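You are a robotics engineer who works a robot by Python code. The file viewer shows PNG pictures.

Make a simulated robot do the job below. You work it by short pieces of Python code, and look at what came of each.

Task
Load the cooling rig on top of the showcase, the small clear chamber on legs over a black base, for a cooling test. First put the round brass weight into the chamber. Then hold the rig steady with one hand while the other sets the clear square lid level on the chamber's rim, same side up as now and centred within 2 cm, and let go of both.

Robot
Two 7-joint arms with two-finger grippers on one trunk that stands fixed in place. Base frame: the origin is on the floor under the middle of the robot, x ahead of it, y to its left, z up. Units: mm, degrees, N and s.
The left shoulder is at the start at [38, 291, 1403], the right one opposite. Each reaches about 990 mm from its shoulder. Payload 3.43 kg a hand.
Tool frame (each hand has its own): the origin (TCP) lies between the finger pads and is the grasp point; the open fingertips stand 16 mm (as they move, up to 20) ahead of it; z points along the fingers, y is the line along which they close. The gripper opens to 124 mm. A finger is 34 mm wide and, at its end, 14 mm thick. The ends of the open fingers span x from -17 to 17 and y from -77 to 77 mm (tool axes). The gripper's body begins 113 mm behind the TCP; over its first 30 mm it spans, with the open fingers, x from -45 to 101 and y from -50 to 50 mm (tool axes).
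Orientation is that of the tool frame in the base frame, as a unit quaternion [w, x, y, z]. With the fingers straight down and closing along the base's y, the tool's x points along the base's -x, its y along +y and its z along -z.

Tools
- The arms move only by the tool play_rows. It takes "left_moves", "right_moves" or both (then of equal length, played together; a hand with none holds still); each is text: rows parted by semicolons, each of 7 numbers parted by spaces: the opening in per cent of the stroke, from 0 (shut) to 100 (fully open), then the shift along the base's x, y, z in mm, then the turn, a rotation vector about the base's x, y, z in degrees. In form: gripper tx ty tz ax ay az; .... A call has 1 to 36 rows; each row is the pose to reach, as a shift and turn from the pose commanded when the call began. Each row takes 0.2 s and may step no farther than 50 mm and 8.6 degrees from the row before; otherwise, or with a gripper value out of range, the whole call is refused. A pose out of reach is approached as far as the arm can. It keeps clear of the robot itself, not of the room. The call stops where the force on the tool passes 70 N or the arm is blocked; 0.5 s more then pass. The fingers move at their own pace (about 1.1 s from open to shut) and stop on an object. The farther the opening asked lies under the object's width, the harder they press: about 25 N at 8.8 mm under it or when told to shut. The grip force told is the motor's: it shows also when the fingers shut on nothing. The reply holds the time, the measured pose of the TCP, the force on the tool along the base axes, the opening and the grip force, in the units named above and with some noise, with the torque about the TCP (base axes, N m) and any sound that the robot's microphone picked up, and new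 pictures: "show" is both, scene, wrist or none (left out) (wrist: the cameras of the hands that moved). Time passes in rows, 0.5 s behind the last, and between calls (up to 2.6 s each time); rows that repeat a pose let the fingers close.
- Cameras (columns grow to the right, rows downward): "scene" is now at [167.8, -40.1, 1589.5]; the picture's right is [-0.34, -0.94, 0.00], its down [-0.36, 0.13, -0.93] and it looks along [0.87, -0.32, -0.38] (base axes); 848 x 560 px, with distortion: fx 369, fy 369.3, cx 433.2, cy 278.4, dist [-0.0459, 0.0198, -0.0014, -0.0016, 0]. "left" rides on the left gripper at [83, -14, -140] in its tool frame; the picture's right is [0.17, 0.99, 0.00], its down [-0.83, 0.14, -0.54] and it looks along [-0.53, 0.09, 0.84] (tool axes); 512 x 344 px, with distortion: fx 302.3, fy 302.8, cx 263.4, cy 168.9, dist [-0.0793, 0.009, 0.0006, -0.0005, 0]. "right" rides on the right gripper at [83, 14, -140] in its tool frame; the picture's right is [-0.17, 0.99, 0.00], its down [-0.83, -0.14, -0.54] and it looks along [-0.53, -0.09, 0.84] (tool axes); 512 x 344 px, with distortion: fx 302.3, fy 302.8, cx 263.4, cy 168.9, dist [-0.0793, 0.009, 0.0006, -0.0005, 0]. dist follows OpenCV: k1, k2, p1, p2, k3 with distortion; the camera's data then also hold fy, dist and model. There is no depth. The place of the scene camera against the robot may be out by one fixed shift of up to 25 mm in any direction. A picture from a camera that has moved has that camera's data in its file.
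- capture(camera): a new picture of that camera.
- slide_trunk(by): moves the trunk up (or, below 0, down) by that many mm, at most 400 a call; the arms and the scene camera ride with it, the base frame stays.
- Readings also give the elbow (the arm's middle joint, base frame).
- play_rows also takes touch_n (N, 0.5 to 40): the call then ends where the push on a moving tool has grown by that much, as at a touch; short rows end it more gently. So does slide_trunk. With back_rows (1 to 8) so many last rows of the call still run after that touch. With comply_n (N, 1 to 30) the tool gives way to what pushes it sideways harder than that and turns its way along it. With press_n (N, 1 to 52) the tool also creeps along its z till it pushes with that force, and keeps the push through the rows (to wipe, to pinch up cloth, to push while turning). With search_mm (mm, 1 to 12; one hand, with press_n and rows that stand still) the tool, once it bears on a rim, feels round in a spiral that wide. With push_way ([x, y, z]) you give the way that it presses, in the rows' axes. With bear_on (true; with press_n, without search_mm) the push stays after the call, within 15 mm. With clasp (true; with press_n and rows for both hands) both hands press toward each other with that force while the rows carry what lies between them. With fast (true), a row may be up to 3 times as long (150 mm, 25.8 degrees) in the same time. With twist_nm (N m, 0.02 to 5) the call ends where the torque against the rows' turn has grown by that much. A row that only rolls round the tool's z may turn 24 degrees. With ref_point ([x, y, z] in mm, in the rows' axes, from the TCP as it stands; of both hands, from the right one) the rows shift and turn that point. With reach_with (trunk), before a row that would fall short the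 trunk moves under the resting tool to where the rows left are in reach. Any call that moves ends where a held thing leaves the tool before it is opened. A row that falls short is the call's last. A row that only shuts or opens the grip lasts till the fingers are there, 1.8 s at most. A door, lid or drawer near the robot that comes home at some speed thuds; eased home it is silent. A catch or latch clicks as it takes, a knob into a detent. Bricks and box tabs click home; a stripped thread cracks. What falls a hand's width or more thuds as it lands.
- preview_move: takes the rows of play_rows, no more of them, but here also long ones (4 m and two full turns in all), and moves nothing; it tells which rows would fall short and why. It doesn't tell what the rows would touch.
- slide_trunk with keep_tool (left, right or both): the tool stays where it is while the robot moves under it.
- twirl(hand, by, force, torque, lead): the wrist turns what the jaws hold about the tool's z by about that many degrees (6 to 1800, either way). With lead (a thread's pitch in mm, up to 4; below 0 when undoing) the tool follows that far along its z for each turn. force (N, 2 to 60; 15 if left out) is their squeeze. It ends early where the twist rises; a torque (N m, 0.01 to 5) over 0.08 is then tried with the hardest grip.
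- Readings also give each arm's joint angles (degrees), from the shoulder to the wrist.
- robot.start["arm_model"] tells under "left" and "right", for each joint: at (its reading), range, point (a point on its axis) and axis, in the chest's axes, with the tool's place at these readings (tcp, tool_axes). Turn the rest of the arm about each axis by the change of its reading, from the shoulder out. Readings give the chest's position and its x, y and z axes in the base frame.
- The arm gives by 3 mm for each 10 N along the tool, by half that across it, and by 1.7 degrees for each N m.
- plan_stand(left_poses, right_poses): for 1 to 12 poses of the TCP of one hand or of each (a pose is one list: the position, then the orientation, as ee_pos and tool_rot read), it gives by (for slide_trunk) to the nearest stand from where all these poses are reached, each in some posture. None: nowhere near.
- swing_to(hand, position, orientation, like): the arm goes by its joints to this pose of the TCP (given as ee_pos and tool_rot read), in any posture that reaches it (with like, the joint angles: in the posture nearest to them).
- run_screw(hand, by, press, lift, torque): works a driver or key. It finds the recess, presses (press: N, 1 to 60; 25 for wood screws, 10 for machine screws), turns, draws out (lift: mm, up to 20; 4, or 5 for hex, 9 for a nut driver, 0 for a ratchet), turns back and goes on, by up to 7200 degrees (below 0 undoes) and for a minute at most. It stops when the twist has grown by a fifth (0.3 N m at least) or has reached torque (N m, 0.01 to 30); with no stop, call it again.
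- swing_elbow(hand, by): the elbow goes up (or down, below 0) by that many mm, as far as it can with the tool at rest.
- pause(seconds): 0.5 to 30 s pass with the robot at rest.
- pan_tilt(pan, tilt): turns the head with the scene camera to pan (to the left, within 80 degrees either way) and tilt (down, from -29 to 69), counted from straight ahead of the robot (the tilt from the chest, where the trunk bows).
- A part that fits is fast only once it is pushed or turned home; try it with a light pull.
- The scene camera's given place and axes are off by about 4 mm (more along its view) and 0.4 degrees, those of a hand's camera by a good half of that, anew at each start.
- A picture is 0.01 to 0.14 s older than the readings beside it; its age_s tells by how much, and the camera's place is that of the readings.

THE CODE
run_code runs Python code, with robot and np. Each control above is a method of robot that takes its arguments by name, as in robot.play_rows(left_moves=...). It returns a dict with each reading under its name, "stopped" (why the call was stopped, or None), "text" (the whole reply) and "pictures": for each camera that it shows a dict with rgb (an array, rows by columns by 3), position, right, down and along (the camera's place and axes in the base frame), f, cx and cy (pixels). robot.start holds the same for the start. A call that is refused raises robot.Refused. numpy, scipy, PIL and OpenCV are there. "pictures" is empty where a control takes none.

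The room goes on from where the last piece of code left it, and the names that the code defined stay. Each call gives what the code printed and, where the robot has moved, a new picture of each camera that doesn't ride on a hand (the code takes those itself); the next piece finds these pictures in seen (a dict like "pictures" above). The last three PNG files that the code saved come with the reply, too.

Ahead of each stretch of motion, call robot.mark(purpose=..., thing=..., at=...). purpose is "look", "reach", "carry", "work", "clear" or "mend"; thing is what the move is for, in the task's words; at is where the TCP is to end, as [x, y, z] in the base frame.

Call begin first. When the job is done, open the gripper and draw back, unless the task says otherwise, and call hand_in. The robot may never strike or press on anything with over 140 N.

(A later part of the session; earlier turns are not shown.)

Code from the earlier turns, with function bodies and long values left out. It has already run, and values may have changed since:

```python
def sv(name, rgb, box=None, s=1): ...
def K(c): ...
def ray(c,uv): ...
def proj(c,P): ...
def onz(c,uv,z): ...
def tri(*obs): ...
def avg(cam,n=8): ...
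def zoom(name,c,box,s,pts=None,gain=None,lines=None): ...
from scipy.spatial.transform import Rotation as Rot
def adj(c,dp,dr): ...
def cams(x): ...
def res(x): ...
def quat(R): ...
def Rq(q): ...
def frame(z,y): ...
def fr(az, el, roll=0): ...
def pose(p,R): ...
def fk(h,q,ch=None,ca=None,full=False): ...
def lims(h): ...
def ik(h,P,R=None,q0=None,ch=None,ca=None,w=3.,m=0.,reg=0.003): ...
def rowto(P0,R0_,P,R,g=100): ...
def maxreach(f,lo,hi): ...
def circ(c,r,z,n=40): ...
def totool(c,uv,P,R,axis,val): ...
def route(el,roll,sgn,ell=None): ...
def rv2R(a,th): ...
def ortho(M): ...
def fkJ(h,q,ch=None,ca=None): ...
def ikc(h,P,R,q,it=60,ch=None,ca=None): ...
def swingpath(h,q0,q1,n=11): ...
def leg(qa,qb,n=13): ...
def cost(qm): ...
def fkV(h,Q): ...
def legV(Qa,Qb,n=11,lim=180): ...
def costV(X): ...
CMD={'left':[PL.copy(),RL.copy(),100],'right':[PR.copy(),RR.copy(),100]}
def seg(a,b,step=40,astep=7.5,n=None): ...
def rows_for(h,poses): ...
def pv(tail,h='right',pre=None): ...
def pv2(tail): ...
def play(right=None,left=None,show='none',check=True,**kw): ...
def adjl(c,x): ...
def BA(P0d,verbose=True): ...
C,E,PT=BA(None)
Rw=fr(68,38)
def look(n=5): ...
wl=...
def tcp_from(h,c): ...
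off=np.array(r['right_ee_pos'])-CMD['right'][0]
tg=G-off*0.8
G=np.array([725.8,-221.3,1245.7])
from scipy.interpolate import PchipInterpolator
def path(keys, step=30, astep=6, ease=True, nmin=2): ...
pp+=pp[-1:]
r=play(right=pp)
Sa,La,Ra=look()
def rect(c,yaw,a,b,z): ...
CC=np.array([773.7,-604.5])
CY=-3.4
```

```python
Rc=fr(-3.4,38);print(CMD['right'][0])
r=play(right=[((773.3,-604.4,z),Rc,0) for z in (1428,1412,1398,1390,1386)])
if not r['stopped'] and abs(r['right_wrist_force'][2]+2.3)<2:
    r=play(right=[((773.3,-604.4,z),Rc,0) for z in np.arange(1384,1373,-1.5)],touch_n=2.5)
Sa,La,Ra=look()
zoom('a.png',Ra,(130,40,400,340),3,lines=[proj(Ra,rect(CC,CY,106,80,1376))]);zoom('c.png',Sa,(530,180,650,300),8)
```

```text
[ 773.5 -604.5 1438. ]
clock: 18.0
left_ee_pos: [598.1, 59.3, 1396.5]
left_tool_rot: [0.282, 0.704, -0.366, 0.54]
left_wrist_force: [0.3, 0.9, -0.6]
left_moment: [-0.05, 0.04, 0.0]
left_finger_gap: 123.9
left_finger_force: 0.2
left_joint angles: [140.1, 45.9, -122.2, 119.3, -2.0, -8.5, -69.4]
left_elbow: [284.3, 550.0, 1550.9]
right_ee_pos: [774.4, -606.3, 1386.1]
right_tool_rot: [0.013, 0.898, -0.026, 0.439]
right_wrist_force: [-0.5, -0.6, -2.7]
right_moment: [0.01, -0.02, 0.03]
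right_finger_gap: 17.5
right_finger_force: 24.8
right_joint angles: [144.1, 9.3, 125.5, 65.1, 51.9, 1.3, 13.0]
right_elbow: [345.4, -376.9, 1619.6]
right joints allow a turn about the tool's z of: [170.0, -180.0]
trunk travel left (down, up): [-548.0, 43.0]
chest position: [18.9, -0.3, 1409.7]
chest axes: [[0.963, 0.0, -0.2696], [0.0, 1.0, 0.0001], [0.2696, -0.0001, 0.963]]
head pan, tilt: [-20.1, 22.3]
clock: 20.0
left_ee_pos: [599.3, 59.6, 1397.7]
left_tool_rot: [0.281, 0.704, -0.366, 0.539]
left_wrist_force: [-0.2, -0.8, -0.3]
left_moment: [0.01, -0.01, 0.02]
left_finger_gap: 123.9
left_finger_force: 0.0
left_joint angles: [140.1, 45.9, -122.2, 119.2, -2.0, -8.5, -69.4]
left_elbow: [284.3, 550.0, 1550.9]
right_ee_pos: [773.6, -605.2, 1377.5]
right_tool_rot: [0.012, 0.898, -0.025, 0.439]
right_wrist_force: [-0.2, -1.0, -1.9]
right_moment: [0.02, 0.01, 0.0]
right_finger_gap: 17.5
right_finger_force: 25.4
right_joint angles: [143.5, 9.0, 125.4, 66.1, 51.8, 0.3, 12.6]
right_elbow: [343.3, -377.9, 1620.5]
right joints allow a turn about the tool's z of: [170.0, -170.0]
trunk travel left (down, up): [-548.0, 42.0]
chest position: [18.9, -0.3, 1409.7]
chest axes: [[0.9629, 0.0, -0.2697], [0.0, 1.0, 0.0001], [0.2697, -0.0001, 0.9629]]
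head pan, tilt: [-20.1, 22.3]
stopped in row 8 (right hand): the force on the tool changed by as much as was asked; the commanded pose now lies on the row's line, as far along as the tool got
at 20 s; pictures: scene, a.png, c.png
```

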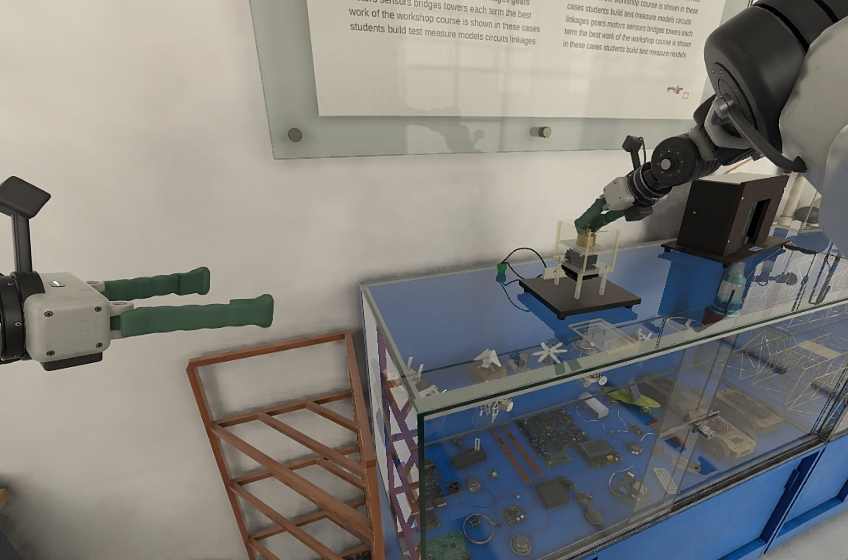

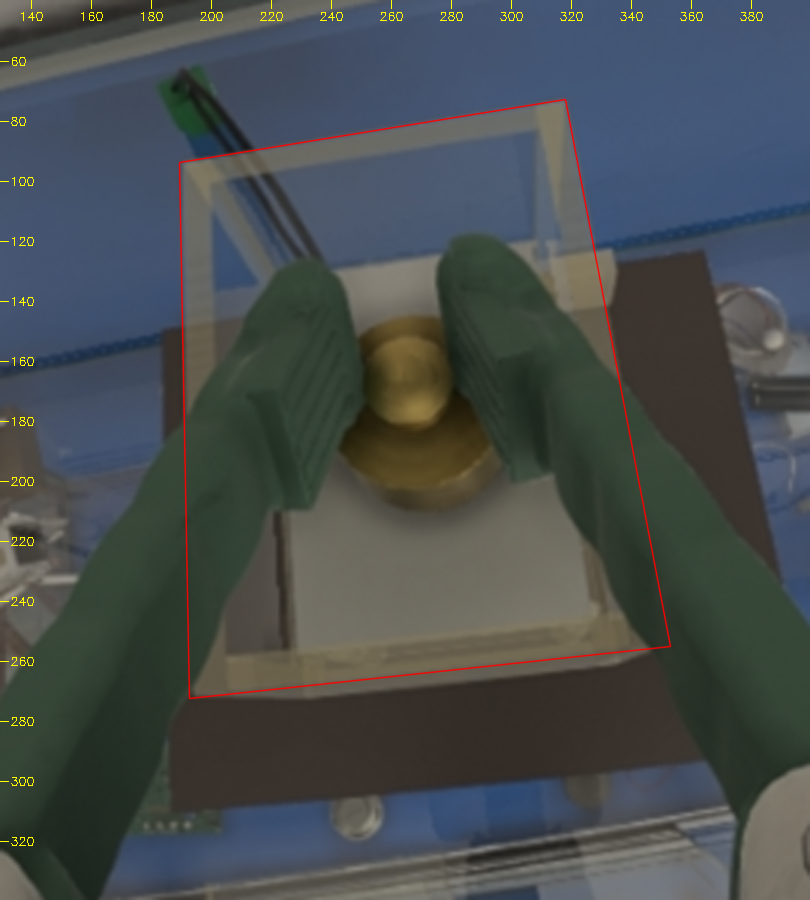

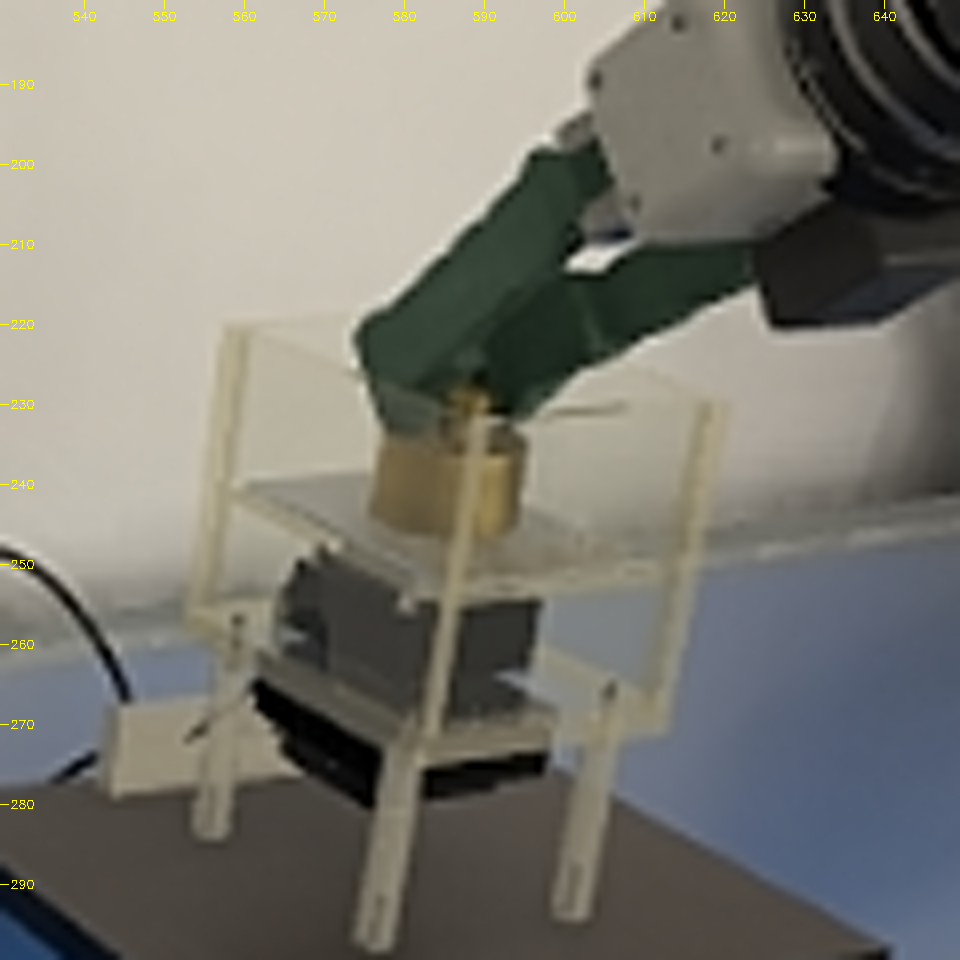

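```python
CMD['right']=[np.array([773.3,-604.4,1377.3]),Rc,0]
def Rz(a): return Rot.from_euler('z',a,degrees=True).as_matrix()
def inrig(p,c,yaw): return (Rz(-yaw)@np.r_[np.array(p[:2])-c,0])[:2]
print([inrig(PT[k],CC,CY).round() for k in('bNL','bNR','bFR','bFL')])
print('plug',tri((C['S'],(502,268)),(Ra,(191,71))))
for N,NY in (((745,-358),22),((735,-365),22),((725,-375),23),((715,-385),24),((725,-390),24)):
    N=np.array(N,float);u=Rz(NY)[:,0];v=Rz(NY)[:,1];N3=np.r_[N,0]
    cl=min(np.linalg.norm(np.maximum(np.abs(inrig(PT[k],CC+(N-CC)*[s**2,s],CY+(NY-CY)*s)-[2.5,0])-[87,102],0)) for s in np.linspace(0,1,30) for k in('lidFL','lidFR'))
    print(N,NY,'clear',round(cl))
    print('  R',pv([((780,-604,1348),fr(-3.4,45)),(N3+u*6+[0,0,1348],fr(NY,45)),(N3+u*6+v*8+[0,0,1342],fr(NY,45)),(N3-u*50+[0,0,1410],fr(NY,48)),((620,-541,1300),fr(0,55)),((620,-541,1222),fr(0,55)),((640,-500,1400),fr(8,55)),(N3+[0,0,1420],fr(NY,55)),(N3+[0,8,1390],fr(NY,55))],pre=[]))
    for el in (5,10):
        print('  L',el,pv([(N3+v*110+[0,0,1320],fr(NY-90,el)),(N3+v*28+[0,0,1312],fr(NY-90,el)),(N3+v*18+[0,0,1312],fr(NY-90,el))],h='left',pre=[]))
```

```text
[array([-84., 101.]), array([ -83., -102.]), array([  88., -103.]), array([ 89., 101.])]
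plug (array([ 978.7, -523.4, 1216.5]), [3.4, 3.4])
[ 745. -358.] 22 clear 12
  R every row is in reach
  L 5 left hand would fall short: row 3 (row 3: the arm would meet the robot's body; short by 9.0 mm and 0.0 degrees; the last pose is in reach with the trunk moved by -50.0 mm
  L 10 left hand would fall short: row 3 (row 3: the arm would meet the robot's body; short by 9.0 mm and 0.0 degrees; the last pose is in reach with the trunk moved by -50.0 mm
[ 735. -365.] 22 clear 9
  R every row is in reach
  L 5 every row is in reach
  L 10 left hand would fall short: row 3 (row 3: the arm would meet the robot's body; short by 9.0 mm and 0.0 degrees; the last pose is in reach with the trunk moved by -50.0 mm
[ 725. -375.] 23 clear 5
  R every row is in reach
  L 5 every row is in reach
  L 10 every row is in reach
[ 715. -385.] 24 clear 0
  R every row is in reach
  L 5 every row is in reach
  L 10 every row is in reach
[ 725. -390.] 24 clear 3
  R every row is in reach
  L 5 left hand would fall short: row 3 (row 3: the arm would meet the robot's body; short by 10.0 mm and 0.0 degrees; no clear posture reaches the last pose from here; with re
  L 10 left hand would fall short: row 3 (row 3: the arm would meet the robot's body; short by 10.0 mm and 0.0 degrees; no clear posture reaches the last pose from here; with re
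at 20 s; pictures: scene
```

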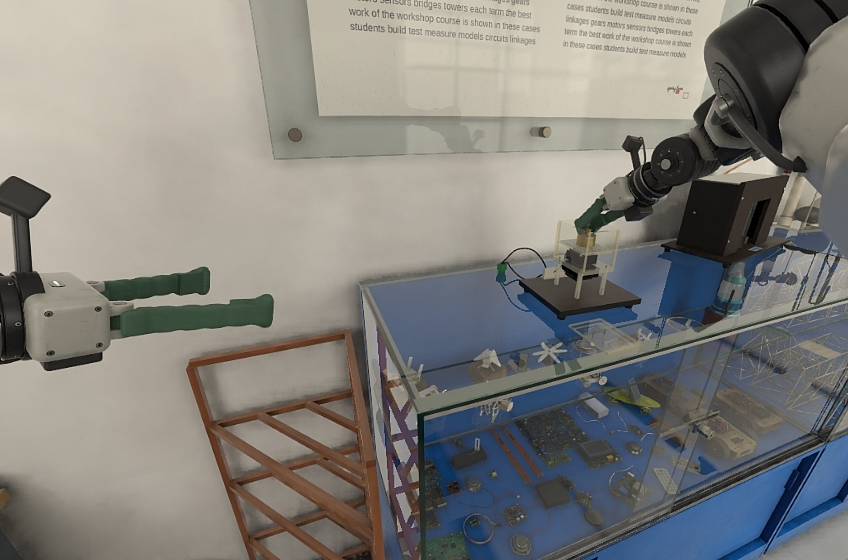

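```python
P=CMD['right'][0].copy()
robot.mark(purpose='clear',thing='round brass weight',at=[775,-604,1412])
pp=[(P,Rc,18),(P,Rc,18)]+[(P+[dx,0,dz],fr(-3.4,el),g) for dx,dz,el,g in [(0,5,38,18),(0,15,38,18),(0,26,39,18),(1,33,40,22),(2,35,42,45),(3,35,44,70),(4,34,45,88)]]
r=play(right=pp)
Sa,La,Ra=look()
zoom('a.png',Ra,(100,20,440,340),3,lines=[proj(Ra,rect(CC,CY,106,80,1376))]);zoom('c.png',Sa,(530,180,650,300),8)
```

```text
clock: 22.5
left_ee_pos: [599.0, 59.8, 1398.0]
left_tool_rot: [0.282, 0.704, -0.366, 0.54]
left_wrist_force: [-0.6, 0.2, 0.0]
left_moment: [0.03, -0.02, 0.02]
left_finger_gap: 123.9
left_finger_force: 0.0
left_joint angles: [140.1, 45.9, -122.1, 119.2, -2.0, -8.5, -69.4]
left_elbow: [284.3, 550.0, 1550.9]
right_ee_pos: [777.7, -605.6, 1412.2]
right_tool_rot: [0.011, 0.923, -0.027, 0.383]
right_wrist_force: [0.3, 0.2, 0.0]
right_moment: [-0.02, 0.06, -0.01]
right_finger_gap: 109.1
right_finger_force: 0.0
right_joint angles: [143.9, 12.9, 126.2, 51.2, 55.6, 16.2, 21.1]
right_elbow: [337.8, -401.7, 1617.0]
right joints allow a turn about the tool's z of: [170.0, -360.0]
trunk travel left (down, up): [-548.0, 42.0]
chest position: [18.7, -0.2, 1409.7]
chest axes: [[0.963, 0.0, -0.2694], [0.0, 1.0, 0.0], [0.2694, 0.0, 0.963]]
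head pan, tilt: [-20.1, 22.3]
at 23 s; pictures: scene, a.png, c.png
```

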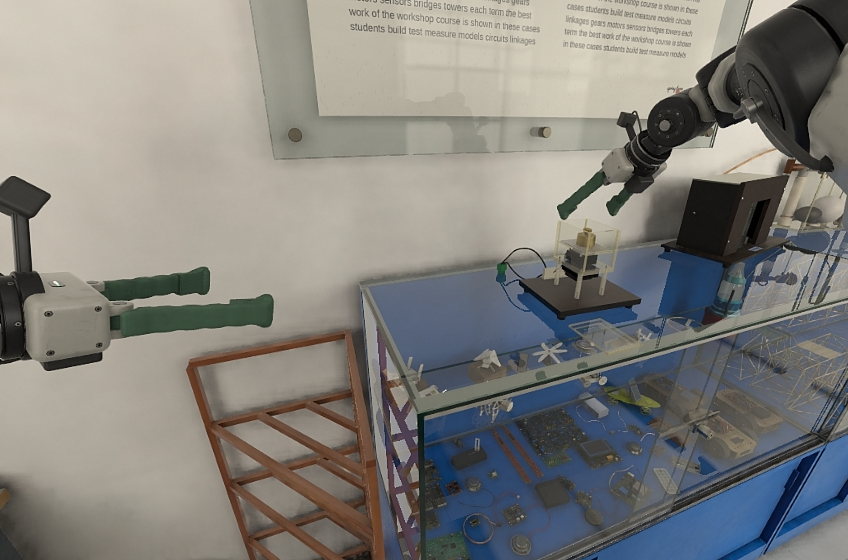

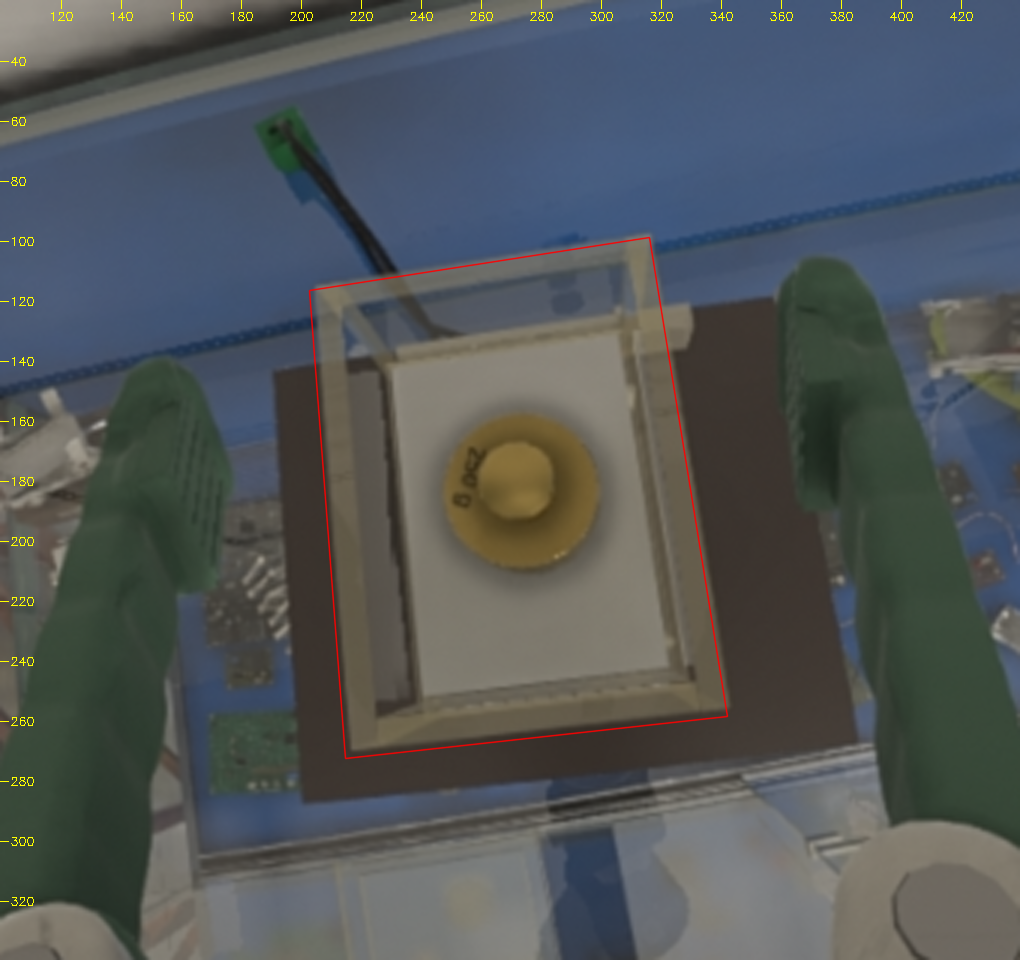

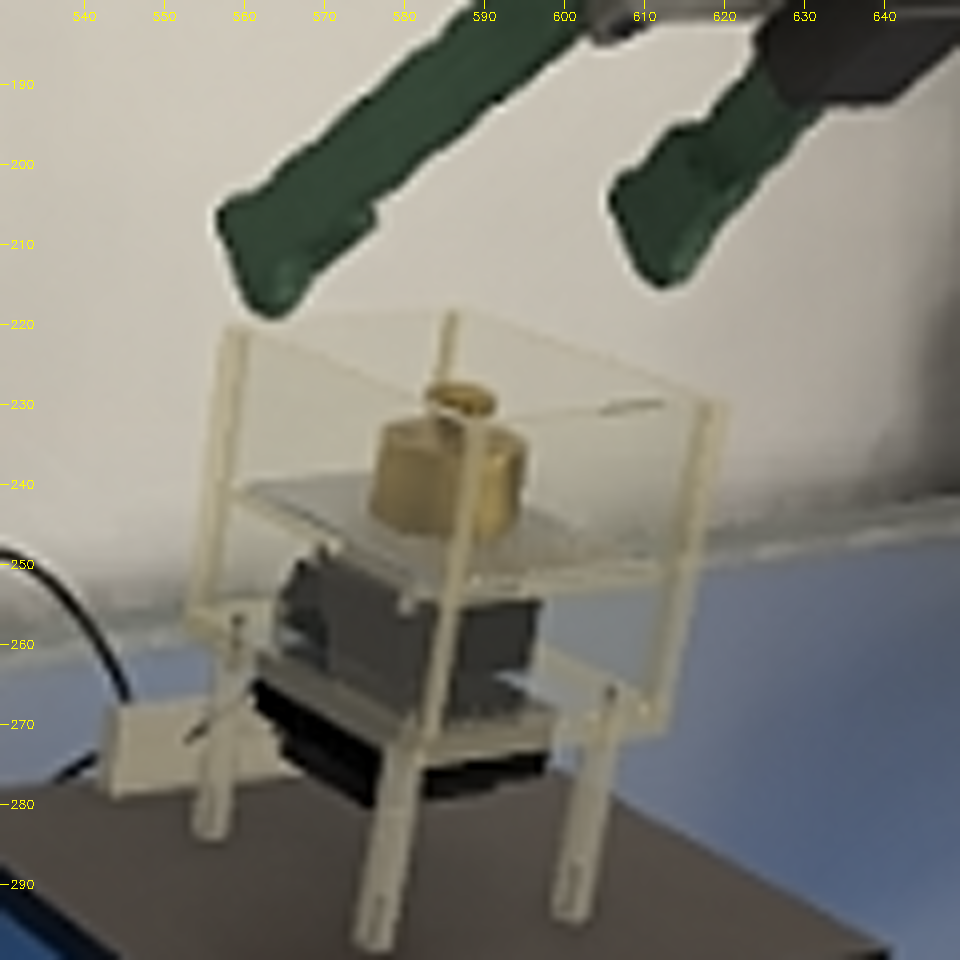

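```python
RCH=Ra
Rg=fr(CY,45);GP=np.array([778,-604.9,1348.])
robot.mark(purpose='reach',thing='cooling rig',at=GP.tolist())
pp=[((778,-604.8,z),Rg,g) for z,g in [(1402,88),(1385,88),(1367,86),(1354,82)]]+[(GP,Rg,74),(GP,Rg,57),(GP,Rg,57),(GP,Rg,57)]
r=play(right=pp)
Sa,La,Ra=look()
zoom('a.png',Ra,(100,20,440,340),3,lines=[proj(Ra,rect(CC,CY,106,80,1376))]);zoom('c.png',Sa,(490,180,650,330),6)
```

```text
clock: 24.7
left_ee_pos: [598.9, 59.5, 1397.2]
left_tool_rot: [0.282, 0.704, -0.366, 0.54]
left_wrist_force: [0.5, -0.3, 0.3]
left_mean force: [-0.12, -0.36, 0.4]
left_moment: [0.0, 0.01, 0.0]
left_finger_gap: 123.9
left_finger_force: 0.0
left_joint angles: [140.1, 46.0, -122.1, 119.2, -2.0, -8.5, -69.4]
left_elbow: [284.3, 550.0, 1550.9]
right_ee_pos: [777.8, -604.5, 1349.5]
right_tool_rot: [0.01, 0.923, -0.027, 0.383]
right_wrist_force: [0.0, 0.1, 0.0]
right_mean force: [0.28, 2.31, 0.31]
right_moment: [0.32, -0.34, -0.08]
right_finger_gap: 82.2
right_finger_force: 24.5
right_joint angles: [139.8, 10.9, 125.5, 57.9, 53.7, 8.1, 17.6]
right_elbow: [355.4, -389.6, 1598.3]
right joints allow a turn about the tool's z of: [170.0, -360.0]
trunk travel left (down, up): [-548.0, 42.0]
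chest position: [18.8, 0.2, 1409.7]
chest axes: [[0.963, -0.0001, -0.2694], [0.0, 1.0, -0.0003], [0.2694, 0.0003, 0.963]]
head pan, tilt: [-20.1, 22.3]
at 25 s; pictures: scene, a.png, c.png
```

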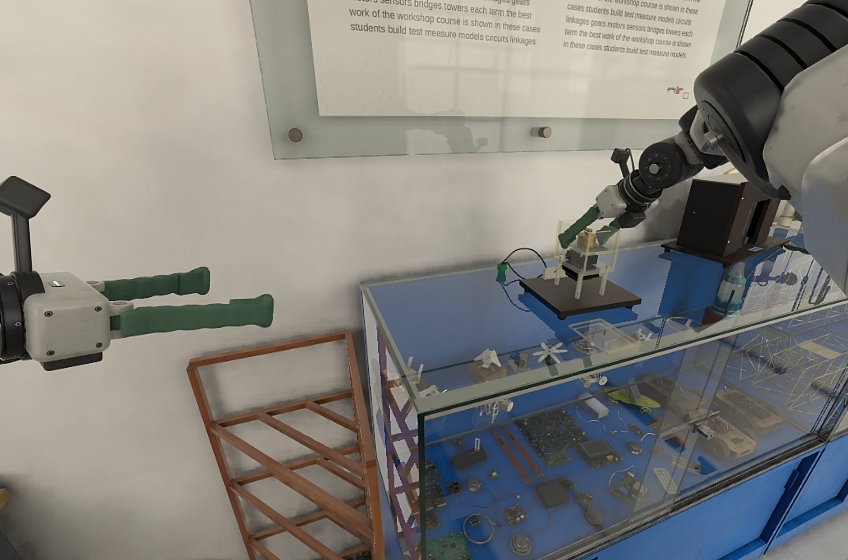

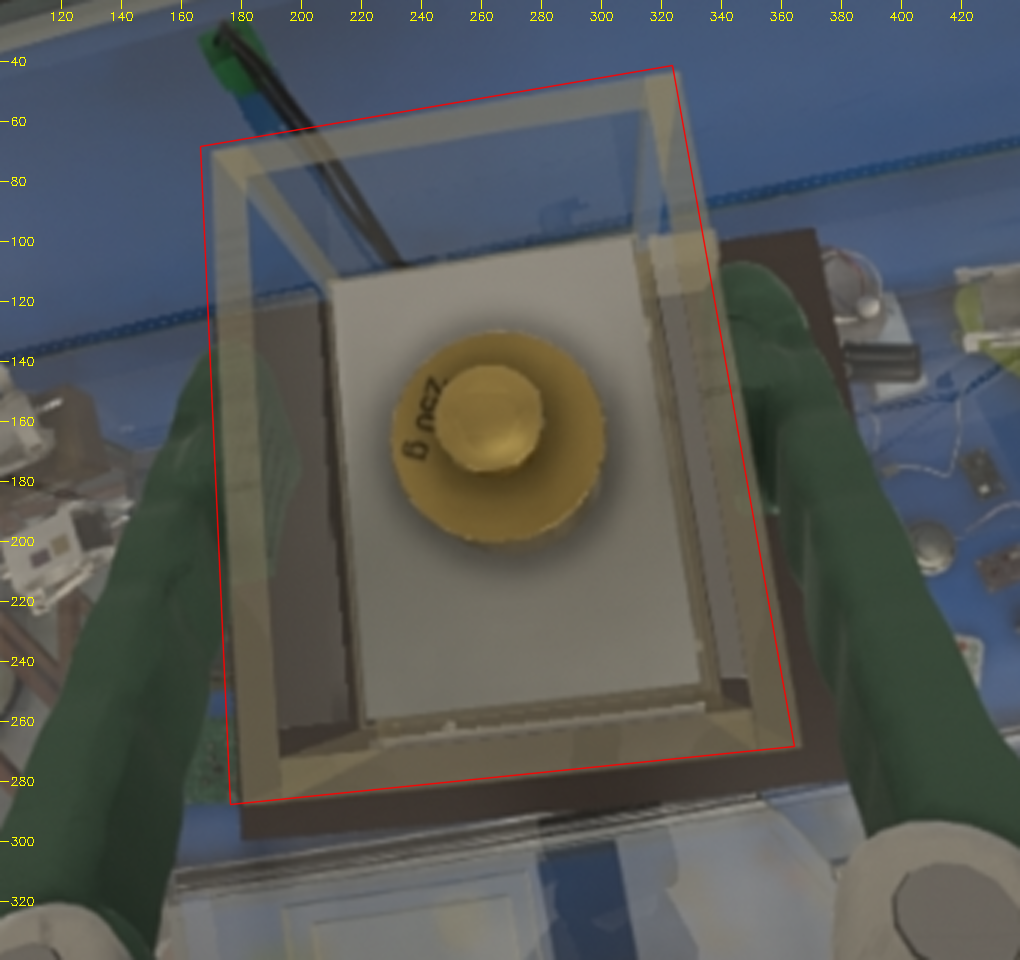

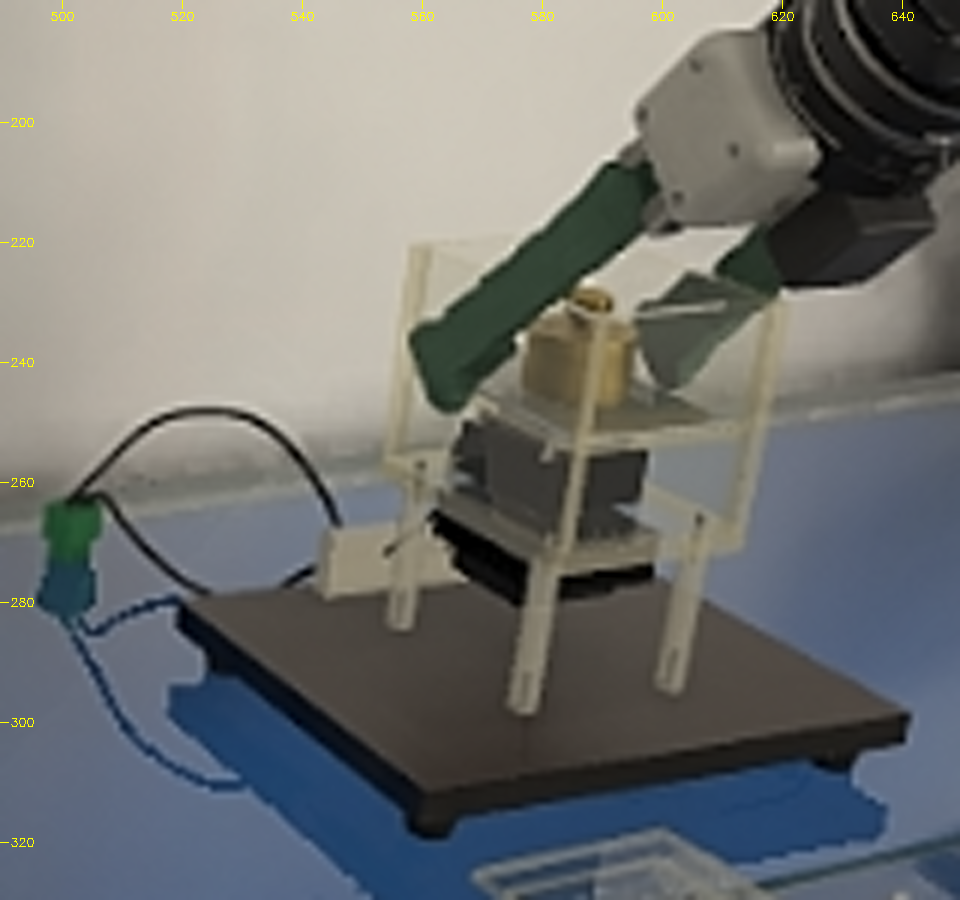

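```python
N=np.array([735,-355.]);NY=22.
GPn=np.r_[N,0]+Rz(NY-CY)@(GP-np.r_[CC,0]);print(GPn)
robot.mark(purpose='carry',thing='cooling rig',at=GPn.round().tolist())
pp=[(GP+[0,0,dz],Rg,56) for dz in (2,4,7,10,13,15,15,15)]
r=play(right=pp,touch_n=20)
Sa,La,Ra=look()
zoom('a.png',Ra,(100,20,440,340),3,lines=[proj(Ra,rect(CC,CY,106,80,1376+13))]);zoom('c.png',Sa,(490,180,650,330),6);zoom('b.png',La,(260,0,450,110),5)
```

```text
[ 739.05591581 -353.51691304 1348.        ]
clock: 27.2
left_ee_pos: [600.7, 58.9, 1397.1]
left_tool_rot: [0.282, 0.704, -0.367, 0.539]
left_wrist_force: [0.1, -1.3, 0.1]
left_mean force: [-0.04, 0.42, 0.16]
left_moment: [0.04, 0.04, -0.02]
left_finger_gap: 123.9
left_finger_force: 0.0
left_joint angles: [140.1, 46.0, -122.1, 119.3, -2.0, -8.5, -69.4]
left_elbow: [284.3, 550.0, 1550.9]
right_ee_pos: [778.3, -605.6, 1362.3]
right_tool_rot: [0.01, 0.924, -0.028, 0.382]
right_wrist_force: [-0.3, -0.3, -10.1]
right_mean force: [-0.23, 0.2, -10.06]
right_moment: [0.03, 0.05, 0.01]
right_finger_gap: 82.2
right_finger_force: 25.4
right_joint angles: [140.8, 11.1, 125.1, 56.9, 54.5, 9.6, 18.4]
right_elbow: [352.9, -390.6, 1602.5]
right joints allow a turn about the tool's z of: [170.0, -360.0]
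trunk travel left (down, up): [-548.0, 42.0]
chest position: [19.6, -1.3, 1408.0]
chest axes: [[0.9628, 0.0002, -0.2703], [0.0, 1.0, 0.0006], [0.2703, -0.0006, 0.9628]]
head pan, tilt: [-20.1, 22.3]
at 27 s; pictures: scene, a.png, c.png, b.png
```

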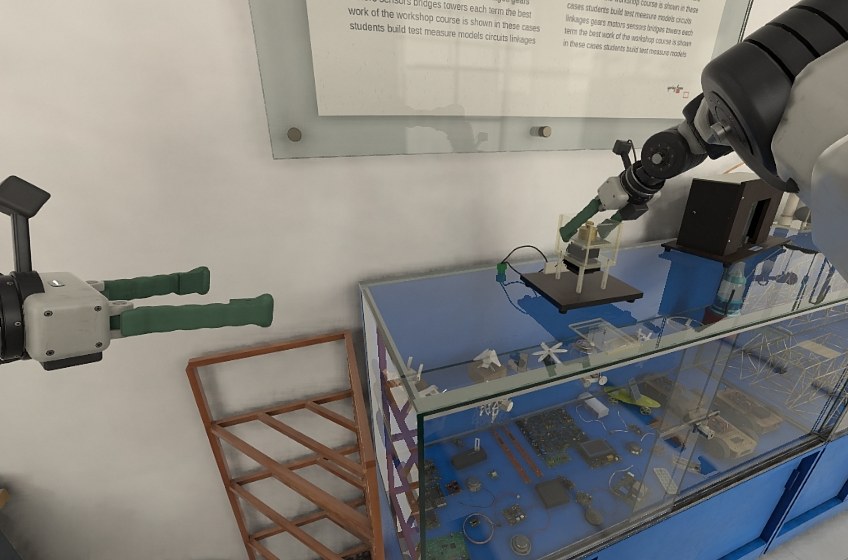

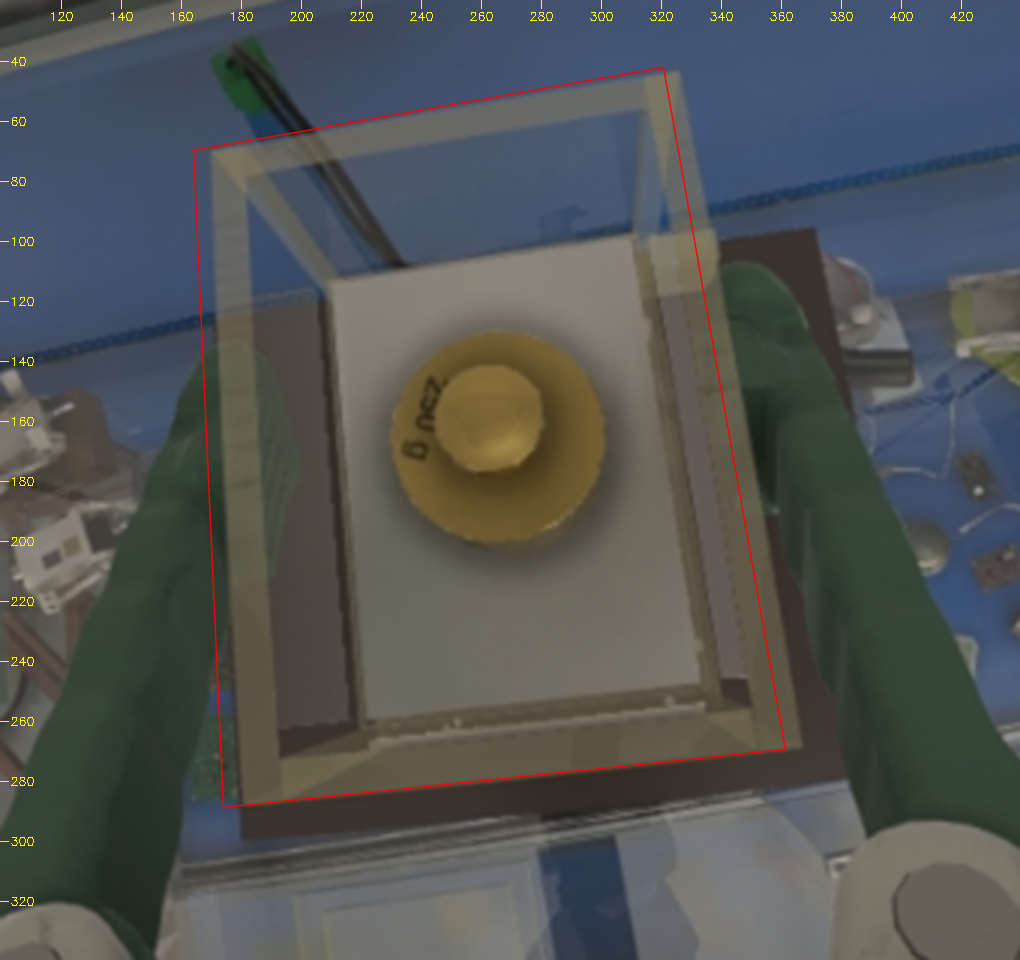

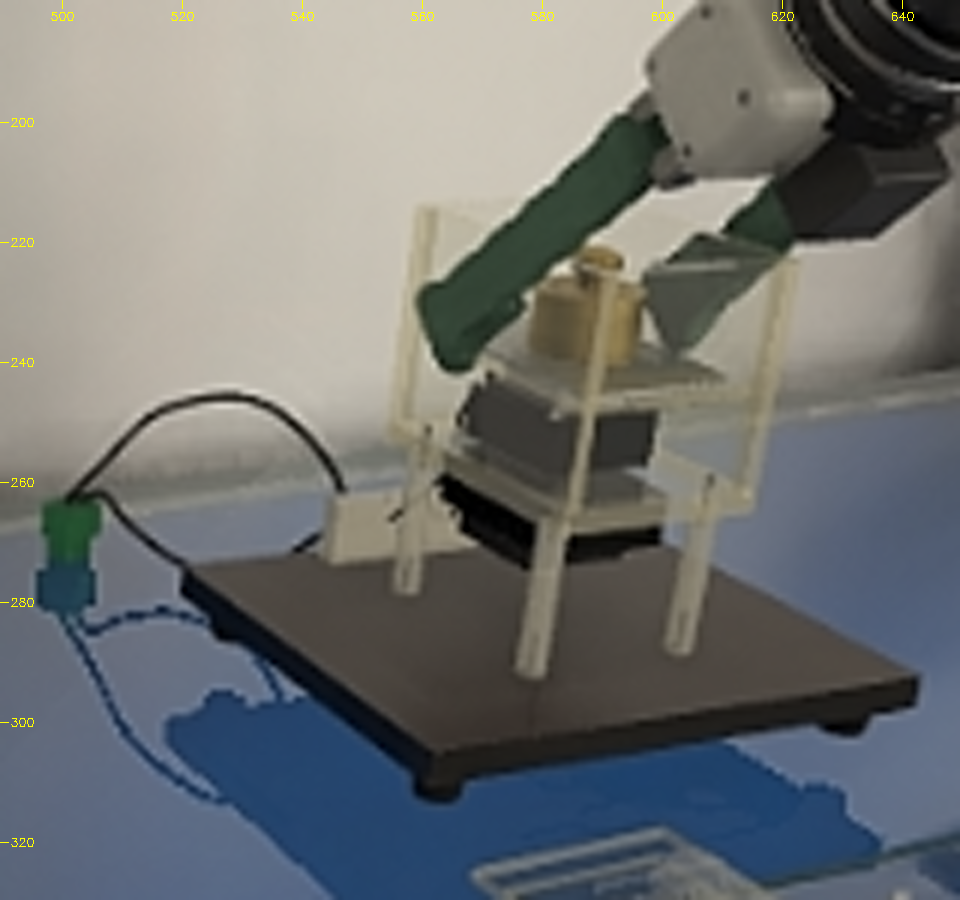

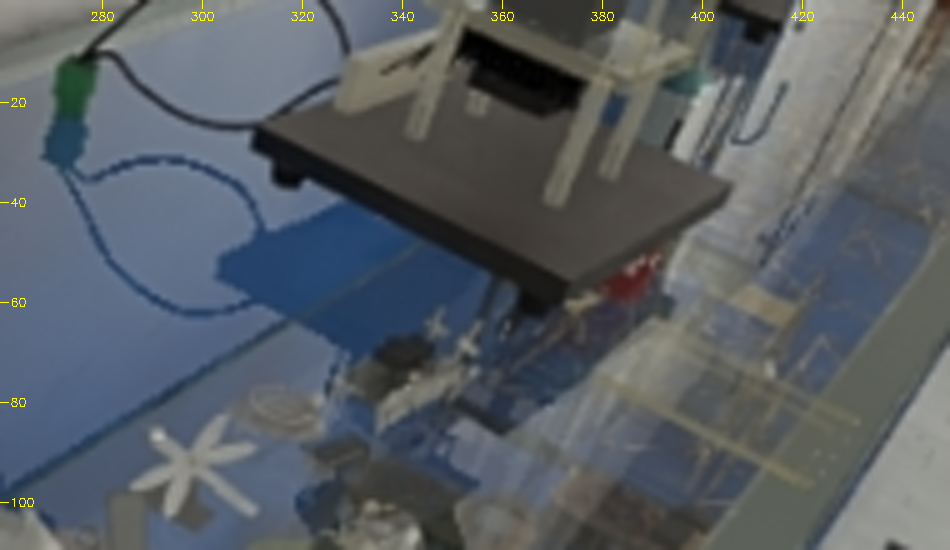

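```python
SB,LB,RB=Sa,La,Ra
zoom('a.png',C['S'],(485,235,605,305),9,gain=1.4);zoom('b.png',C['L1'],(262,0,402,70),8,gain=1.6);zoom('c.png',C['L'],(0,205,70,275),12,gain=1.4)
print('leg',tri((C['S'],(576.5,297.5)),(C['L1'],(367.7,45.3)),(C['R1'],(357,86)),(C['R'],(294.5,210))))
for x in (660,700,740,780,820):
    out=[]
    for el in (8,14,20):
        best=None
        for az in (-48,-54,-60,-66):
            f=lambda y:(1 if 'every' in pv([((x,-y,1246),fr(az,el))],h='left',pre=[]) else None)
            y=maxreach(f,200,420)[0]
            if y and (best is None or y>best[0]): best=(round(y),az)
        out.append((el,best))
    print(x,out)
```

```text
leg (array([ 735.6, -570.5, 1227.5]), [0.5, 0.5, 0.5, 1.2])
660 [(8, (406, -66)), (14, (403, -60)), (20, (392, -60))]
700 [(8, (382, -60)), (14, (379, -54)), (20, (368, -54))]
740 [(8, (355, -48)), (14, (348, -48)), (20, (338, -48))]
780 [(8, (317, -48)), (14, (313, -48)), (20, (303, -48))]
820 [(8, (272, -48)), (14, (269, -48)), (20, (255, -48))]
at 27 s; pictures: scene, a.png, b.png, c.png
```

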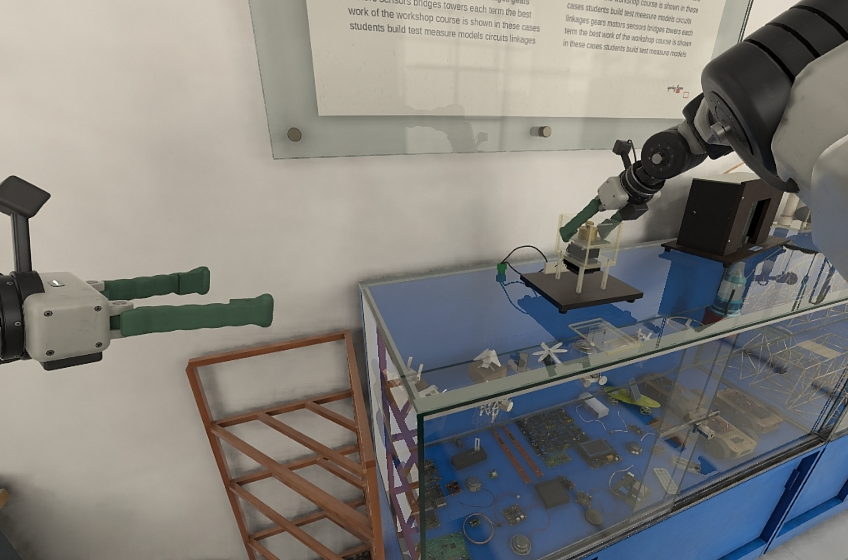

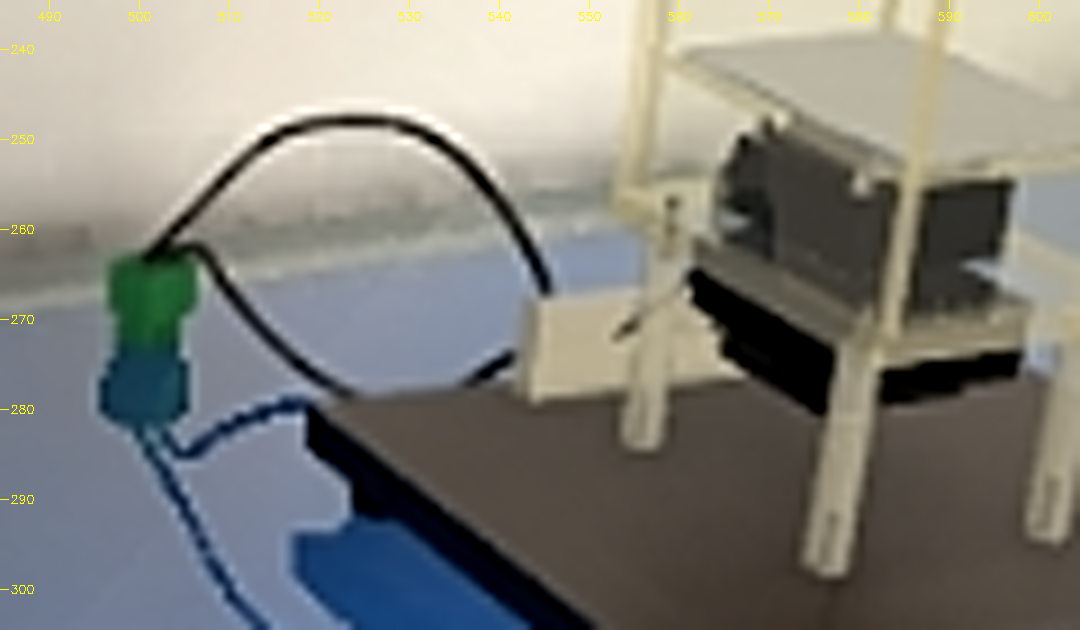

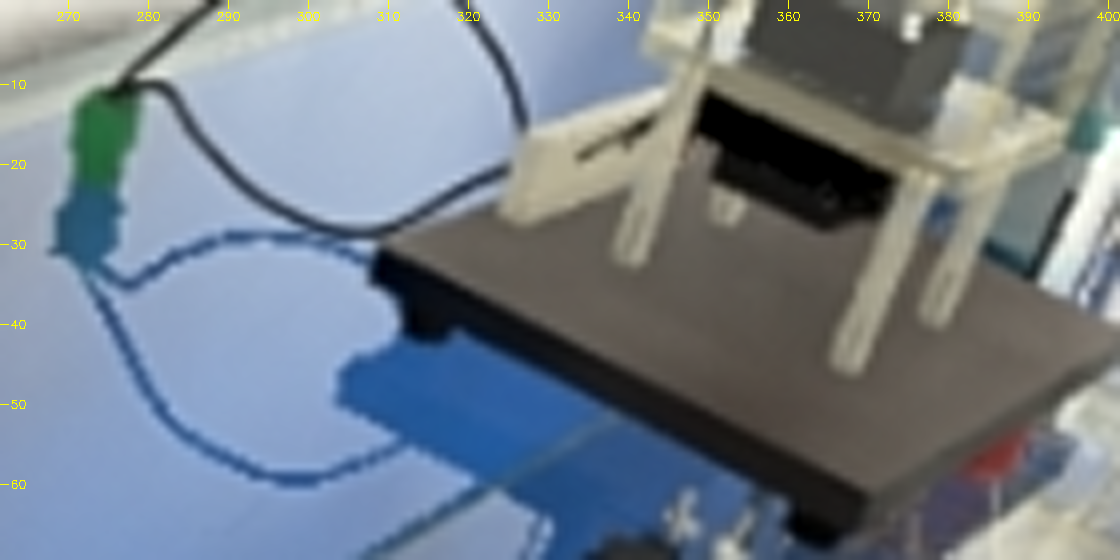

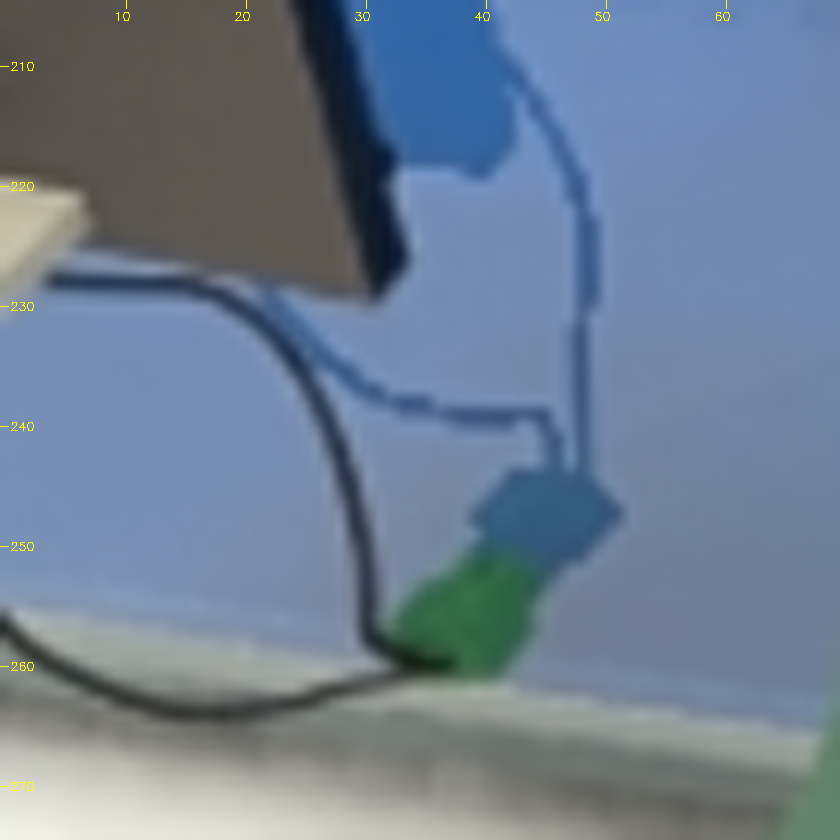

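```python
plug=tri((C['S'],(501,263.3)),(C['L1'],(275.5,11.3)),(C['L'],(36.5,260)),(C['R'],(323.5,279.5)),(RCH,(193,62)));print(plug)
print('blk',tri((C['S'],(544,267.7)),(C['L1'],(327,15.7))),tri((C['S'],(553,272)),(C['L1'],(334,19.3))))
pg=plug[0]
def onplane(c,uv,p,n):
    o,d=ray(c,uv);return o+d*((p-o)@n)/(d@n)
low=[(501,263.3),(504,262),(507,262.3),(509,266),(513,271),(518,275.5),(523,278.3),(530,279),(537,277),(541.5,274.3),(546,271.5)]
up=[(501,263.3),(506,257.5),(512,251.5),(518,248.5),(524,247.7),(530,248.7),(536,252.5),(541,258.5),(545,266),(547,271)]
for ya in (-585,-595,-605):
    a=np.array([862,ya,1240.]);n=np.cross(a-pg,[0,0,1])
    for w in (low,up):
        P=np.array([onplane(C['S'],uv,pg,n) for uv in w]);print(ya,np.linalg.norm(np.diff(P,axis=0),axis=1).sum().round(),np.linalg.norm(P[-1]-P[0]).round(),P[-1].round(),P[7].round())
    if ya==-595: PP=[np.array([onplane(C['S'],uv,pg,n) for uv in w]) for w in (low,up)]
zoom('b.png',C['L1'],(262,0,402,70),8,gain=1.6,lines=[proj(C['L1'],p) for p in PP]);zoom('c.png',RCH,(170,40,350,160),5,gain=1.6,lines=[proj(RCH,p) for p in PP]);zoom('a.png',SB,(485,235,605,305),9,gain=1.4,lines=[proj(SB,p) for p in PP])
```

```text
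(array([ 979.8, -523.6, 1226.4]), [0.8, 0.6, 2.0, 2.6, 1.0])
blk (array([ 859.4, -571.2, 1251.2]), [0.2, 0.2]) (array([ 845.5, -588.4, 1243.4]), [0.4, 0.4])
-585 154.0 130.0 [ 865. -583. 1238.] [ 901. -565. 1206.]
-585 177.0 133.0 [ 863. -584. 1240.] [ 881. -575. 1267.]
-595 151.0 127.0 [ 872. -589. 1234.] [ 906. -568. 1204.]
-595 174.0 129.0 [ 870. -590. 1236.] [ 887. -580. 1265.]
-605 149.0 124.0 [ 879. -594. 1231.] [ 911. -571. 1202.]
-605 172.0 126.0 [ 877. -595. 1233.] [ 892. -584. 1262.]
at 27 s; pictures: b.png, c.png, a.png
```

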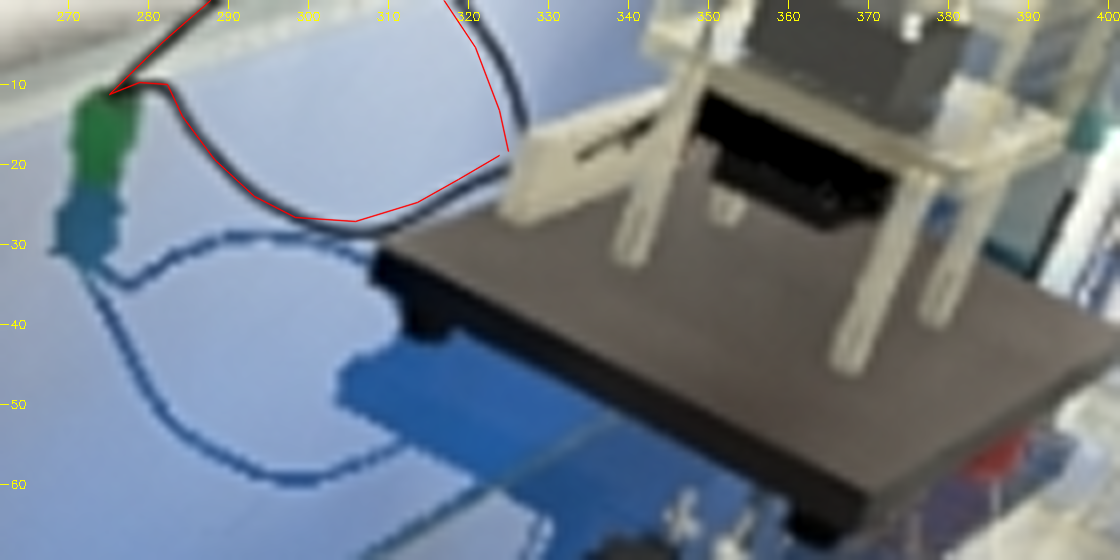

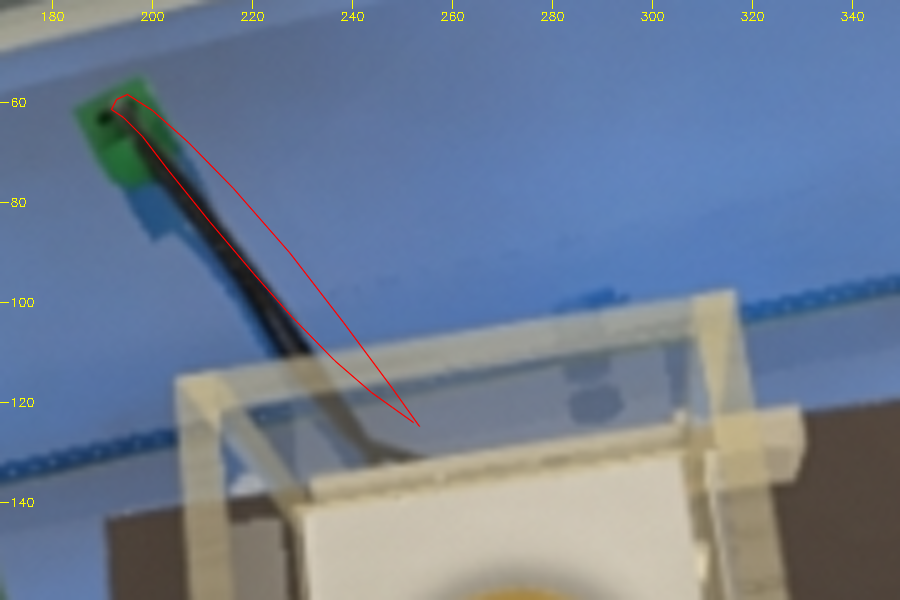

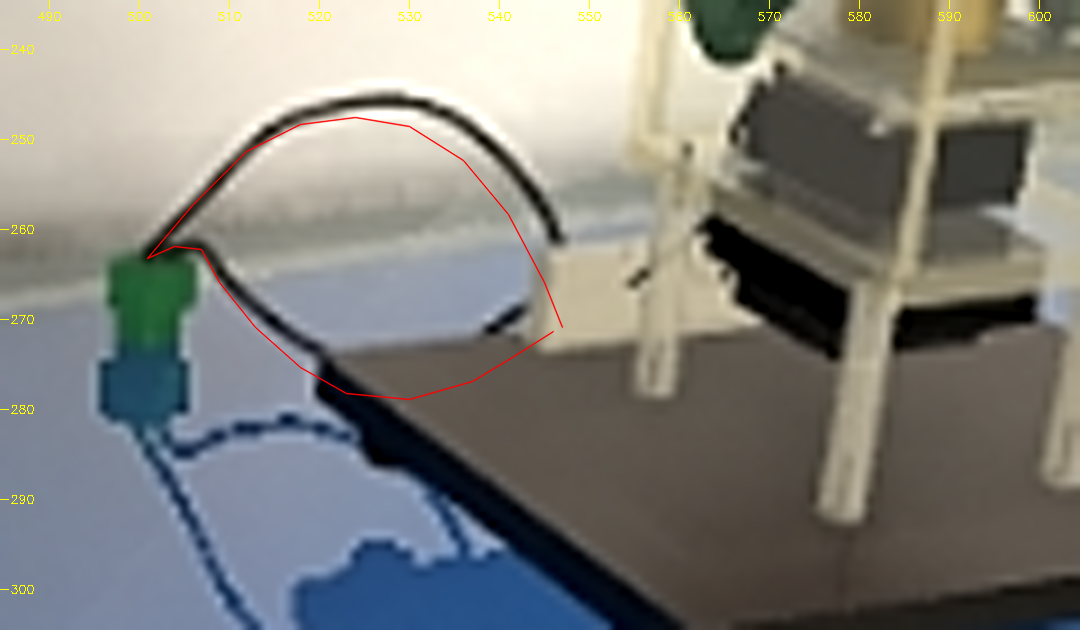

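```python
N=np.array([779,-453.]);NY=-8.
GPn=np.r_[N,0]+Rz(NY-CY)@(GP-np.r_[CC,0]);print(GPn)
N3=np.r_[N,0];corner=N3+Rz(NY)@[-84,101,1224.7];Rh=fr(NY-45,16);hd=Rz(NY-45)[:,0]
print('corner',corner,'lead',np.linalg.norm((N3+Rz(NY)@[85,23.5,1238])-pg))
tl=pv([(corner-hd*50+[0,0,15],Rh),(corner+hd*11+[0,0,7],Rh),(corner+hd*18+[0,0,5],Rh)],h='left',pre=[]);print(tl)
tr=pv([(GPn+[0,0,15],fr(NY,45)),(GPn,fr(NY,45)),(GPn+[-60,0,60],fr(NY,48)),((620,-541,1300),fr(0,55)),((620,-541,1222),fr(0,55)),((640,-520,1400),fr(-3,55)),(N3+[0,0,1420],fr(NY,55)),(N3+[0,5,1390],fr(NY,55))],pre=[]);print(tr)
if 'every' in tl and 'every' in tr:
    robot.mark(purpose='carry',thing='cooling rig',at=GPn.round().tolist())
    pp=path([(*(GP+[0,0,15]),CY,45,56),(*(GPn+[0,0,13]),NY,45,56)],step=14);print(len(pp))
    r=play(right=pp)
    Sa,La,Ra=look()
    zoom('a.png',Ra,(100,20,440,340),3,lines=[proj(Ra,rect(N,NY,106,80,1376+11))]);zoom('c.png',Sa,(450,180,670,370),5);zoom('b.png',La,(240,0,450,140),5)
```

```text
[ 783.25406961 -453.74356693 1348.        ]
corner [ 709.87396542 -341.29238458 1224.7       ] lead 140.41050920708398
every row is in reach
right hand would fall short: row 4, 5, 6, 7 (row 4: joint 6, 7 at its end (1 is at the shoulder); short by 152.0 mm and 10.0 degrees; another posture of the arm reaches t
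at 27 s; pictures: scene
```

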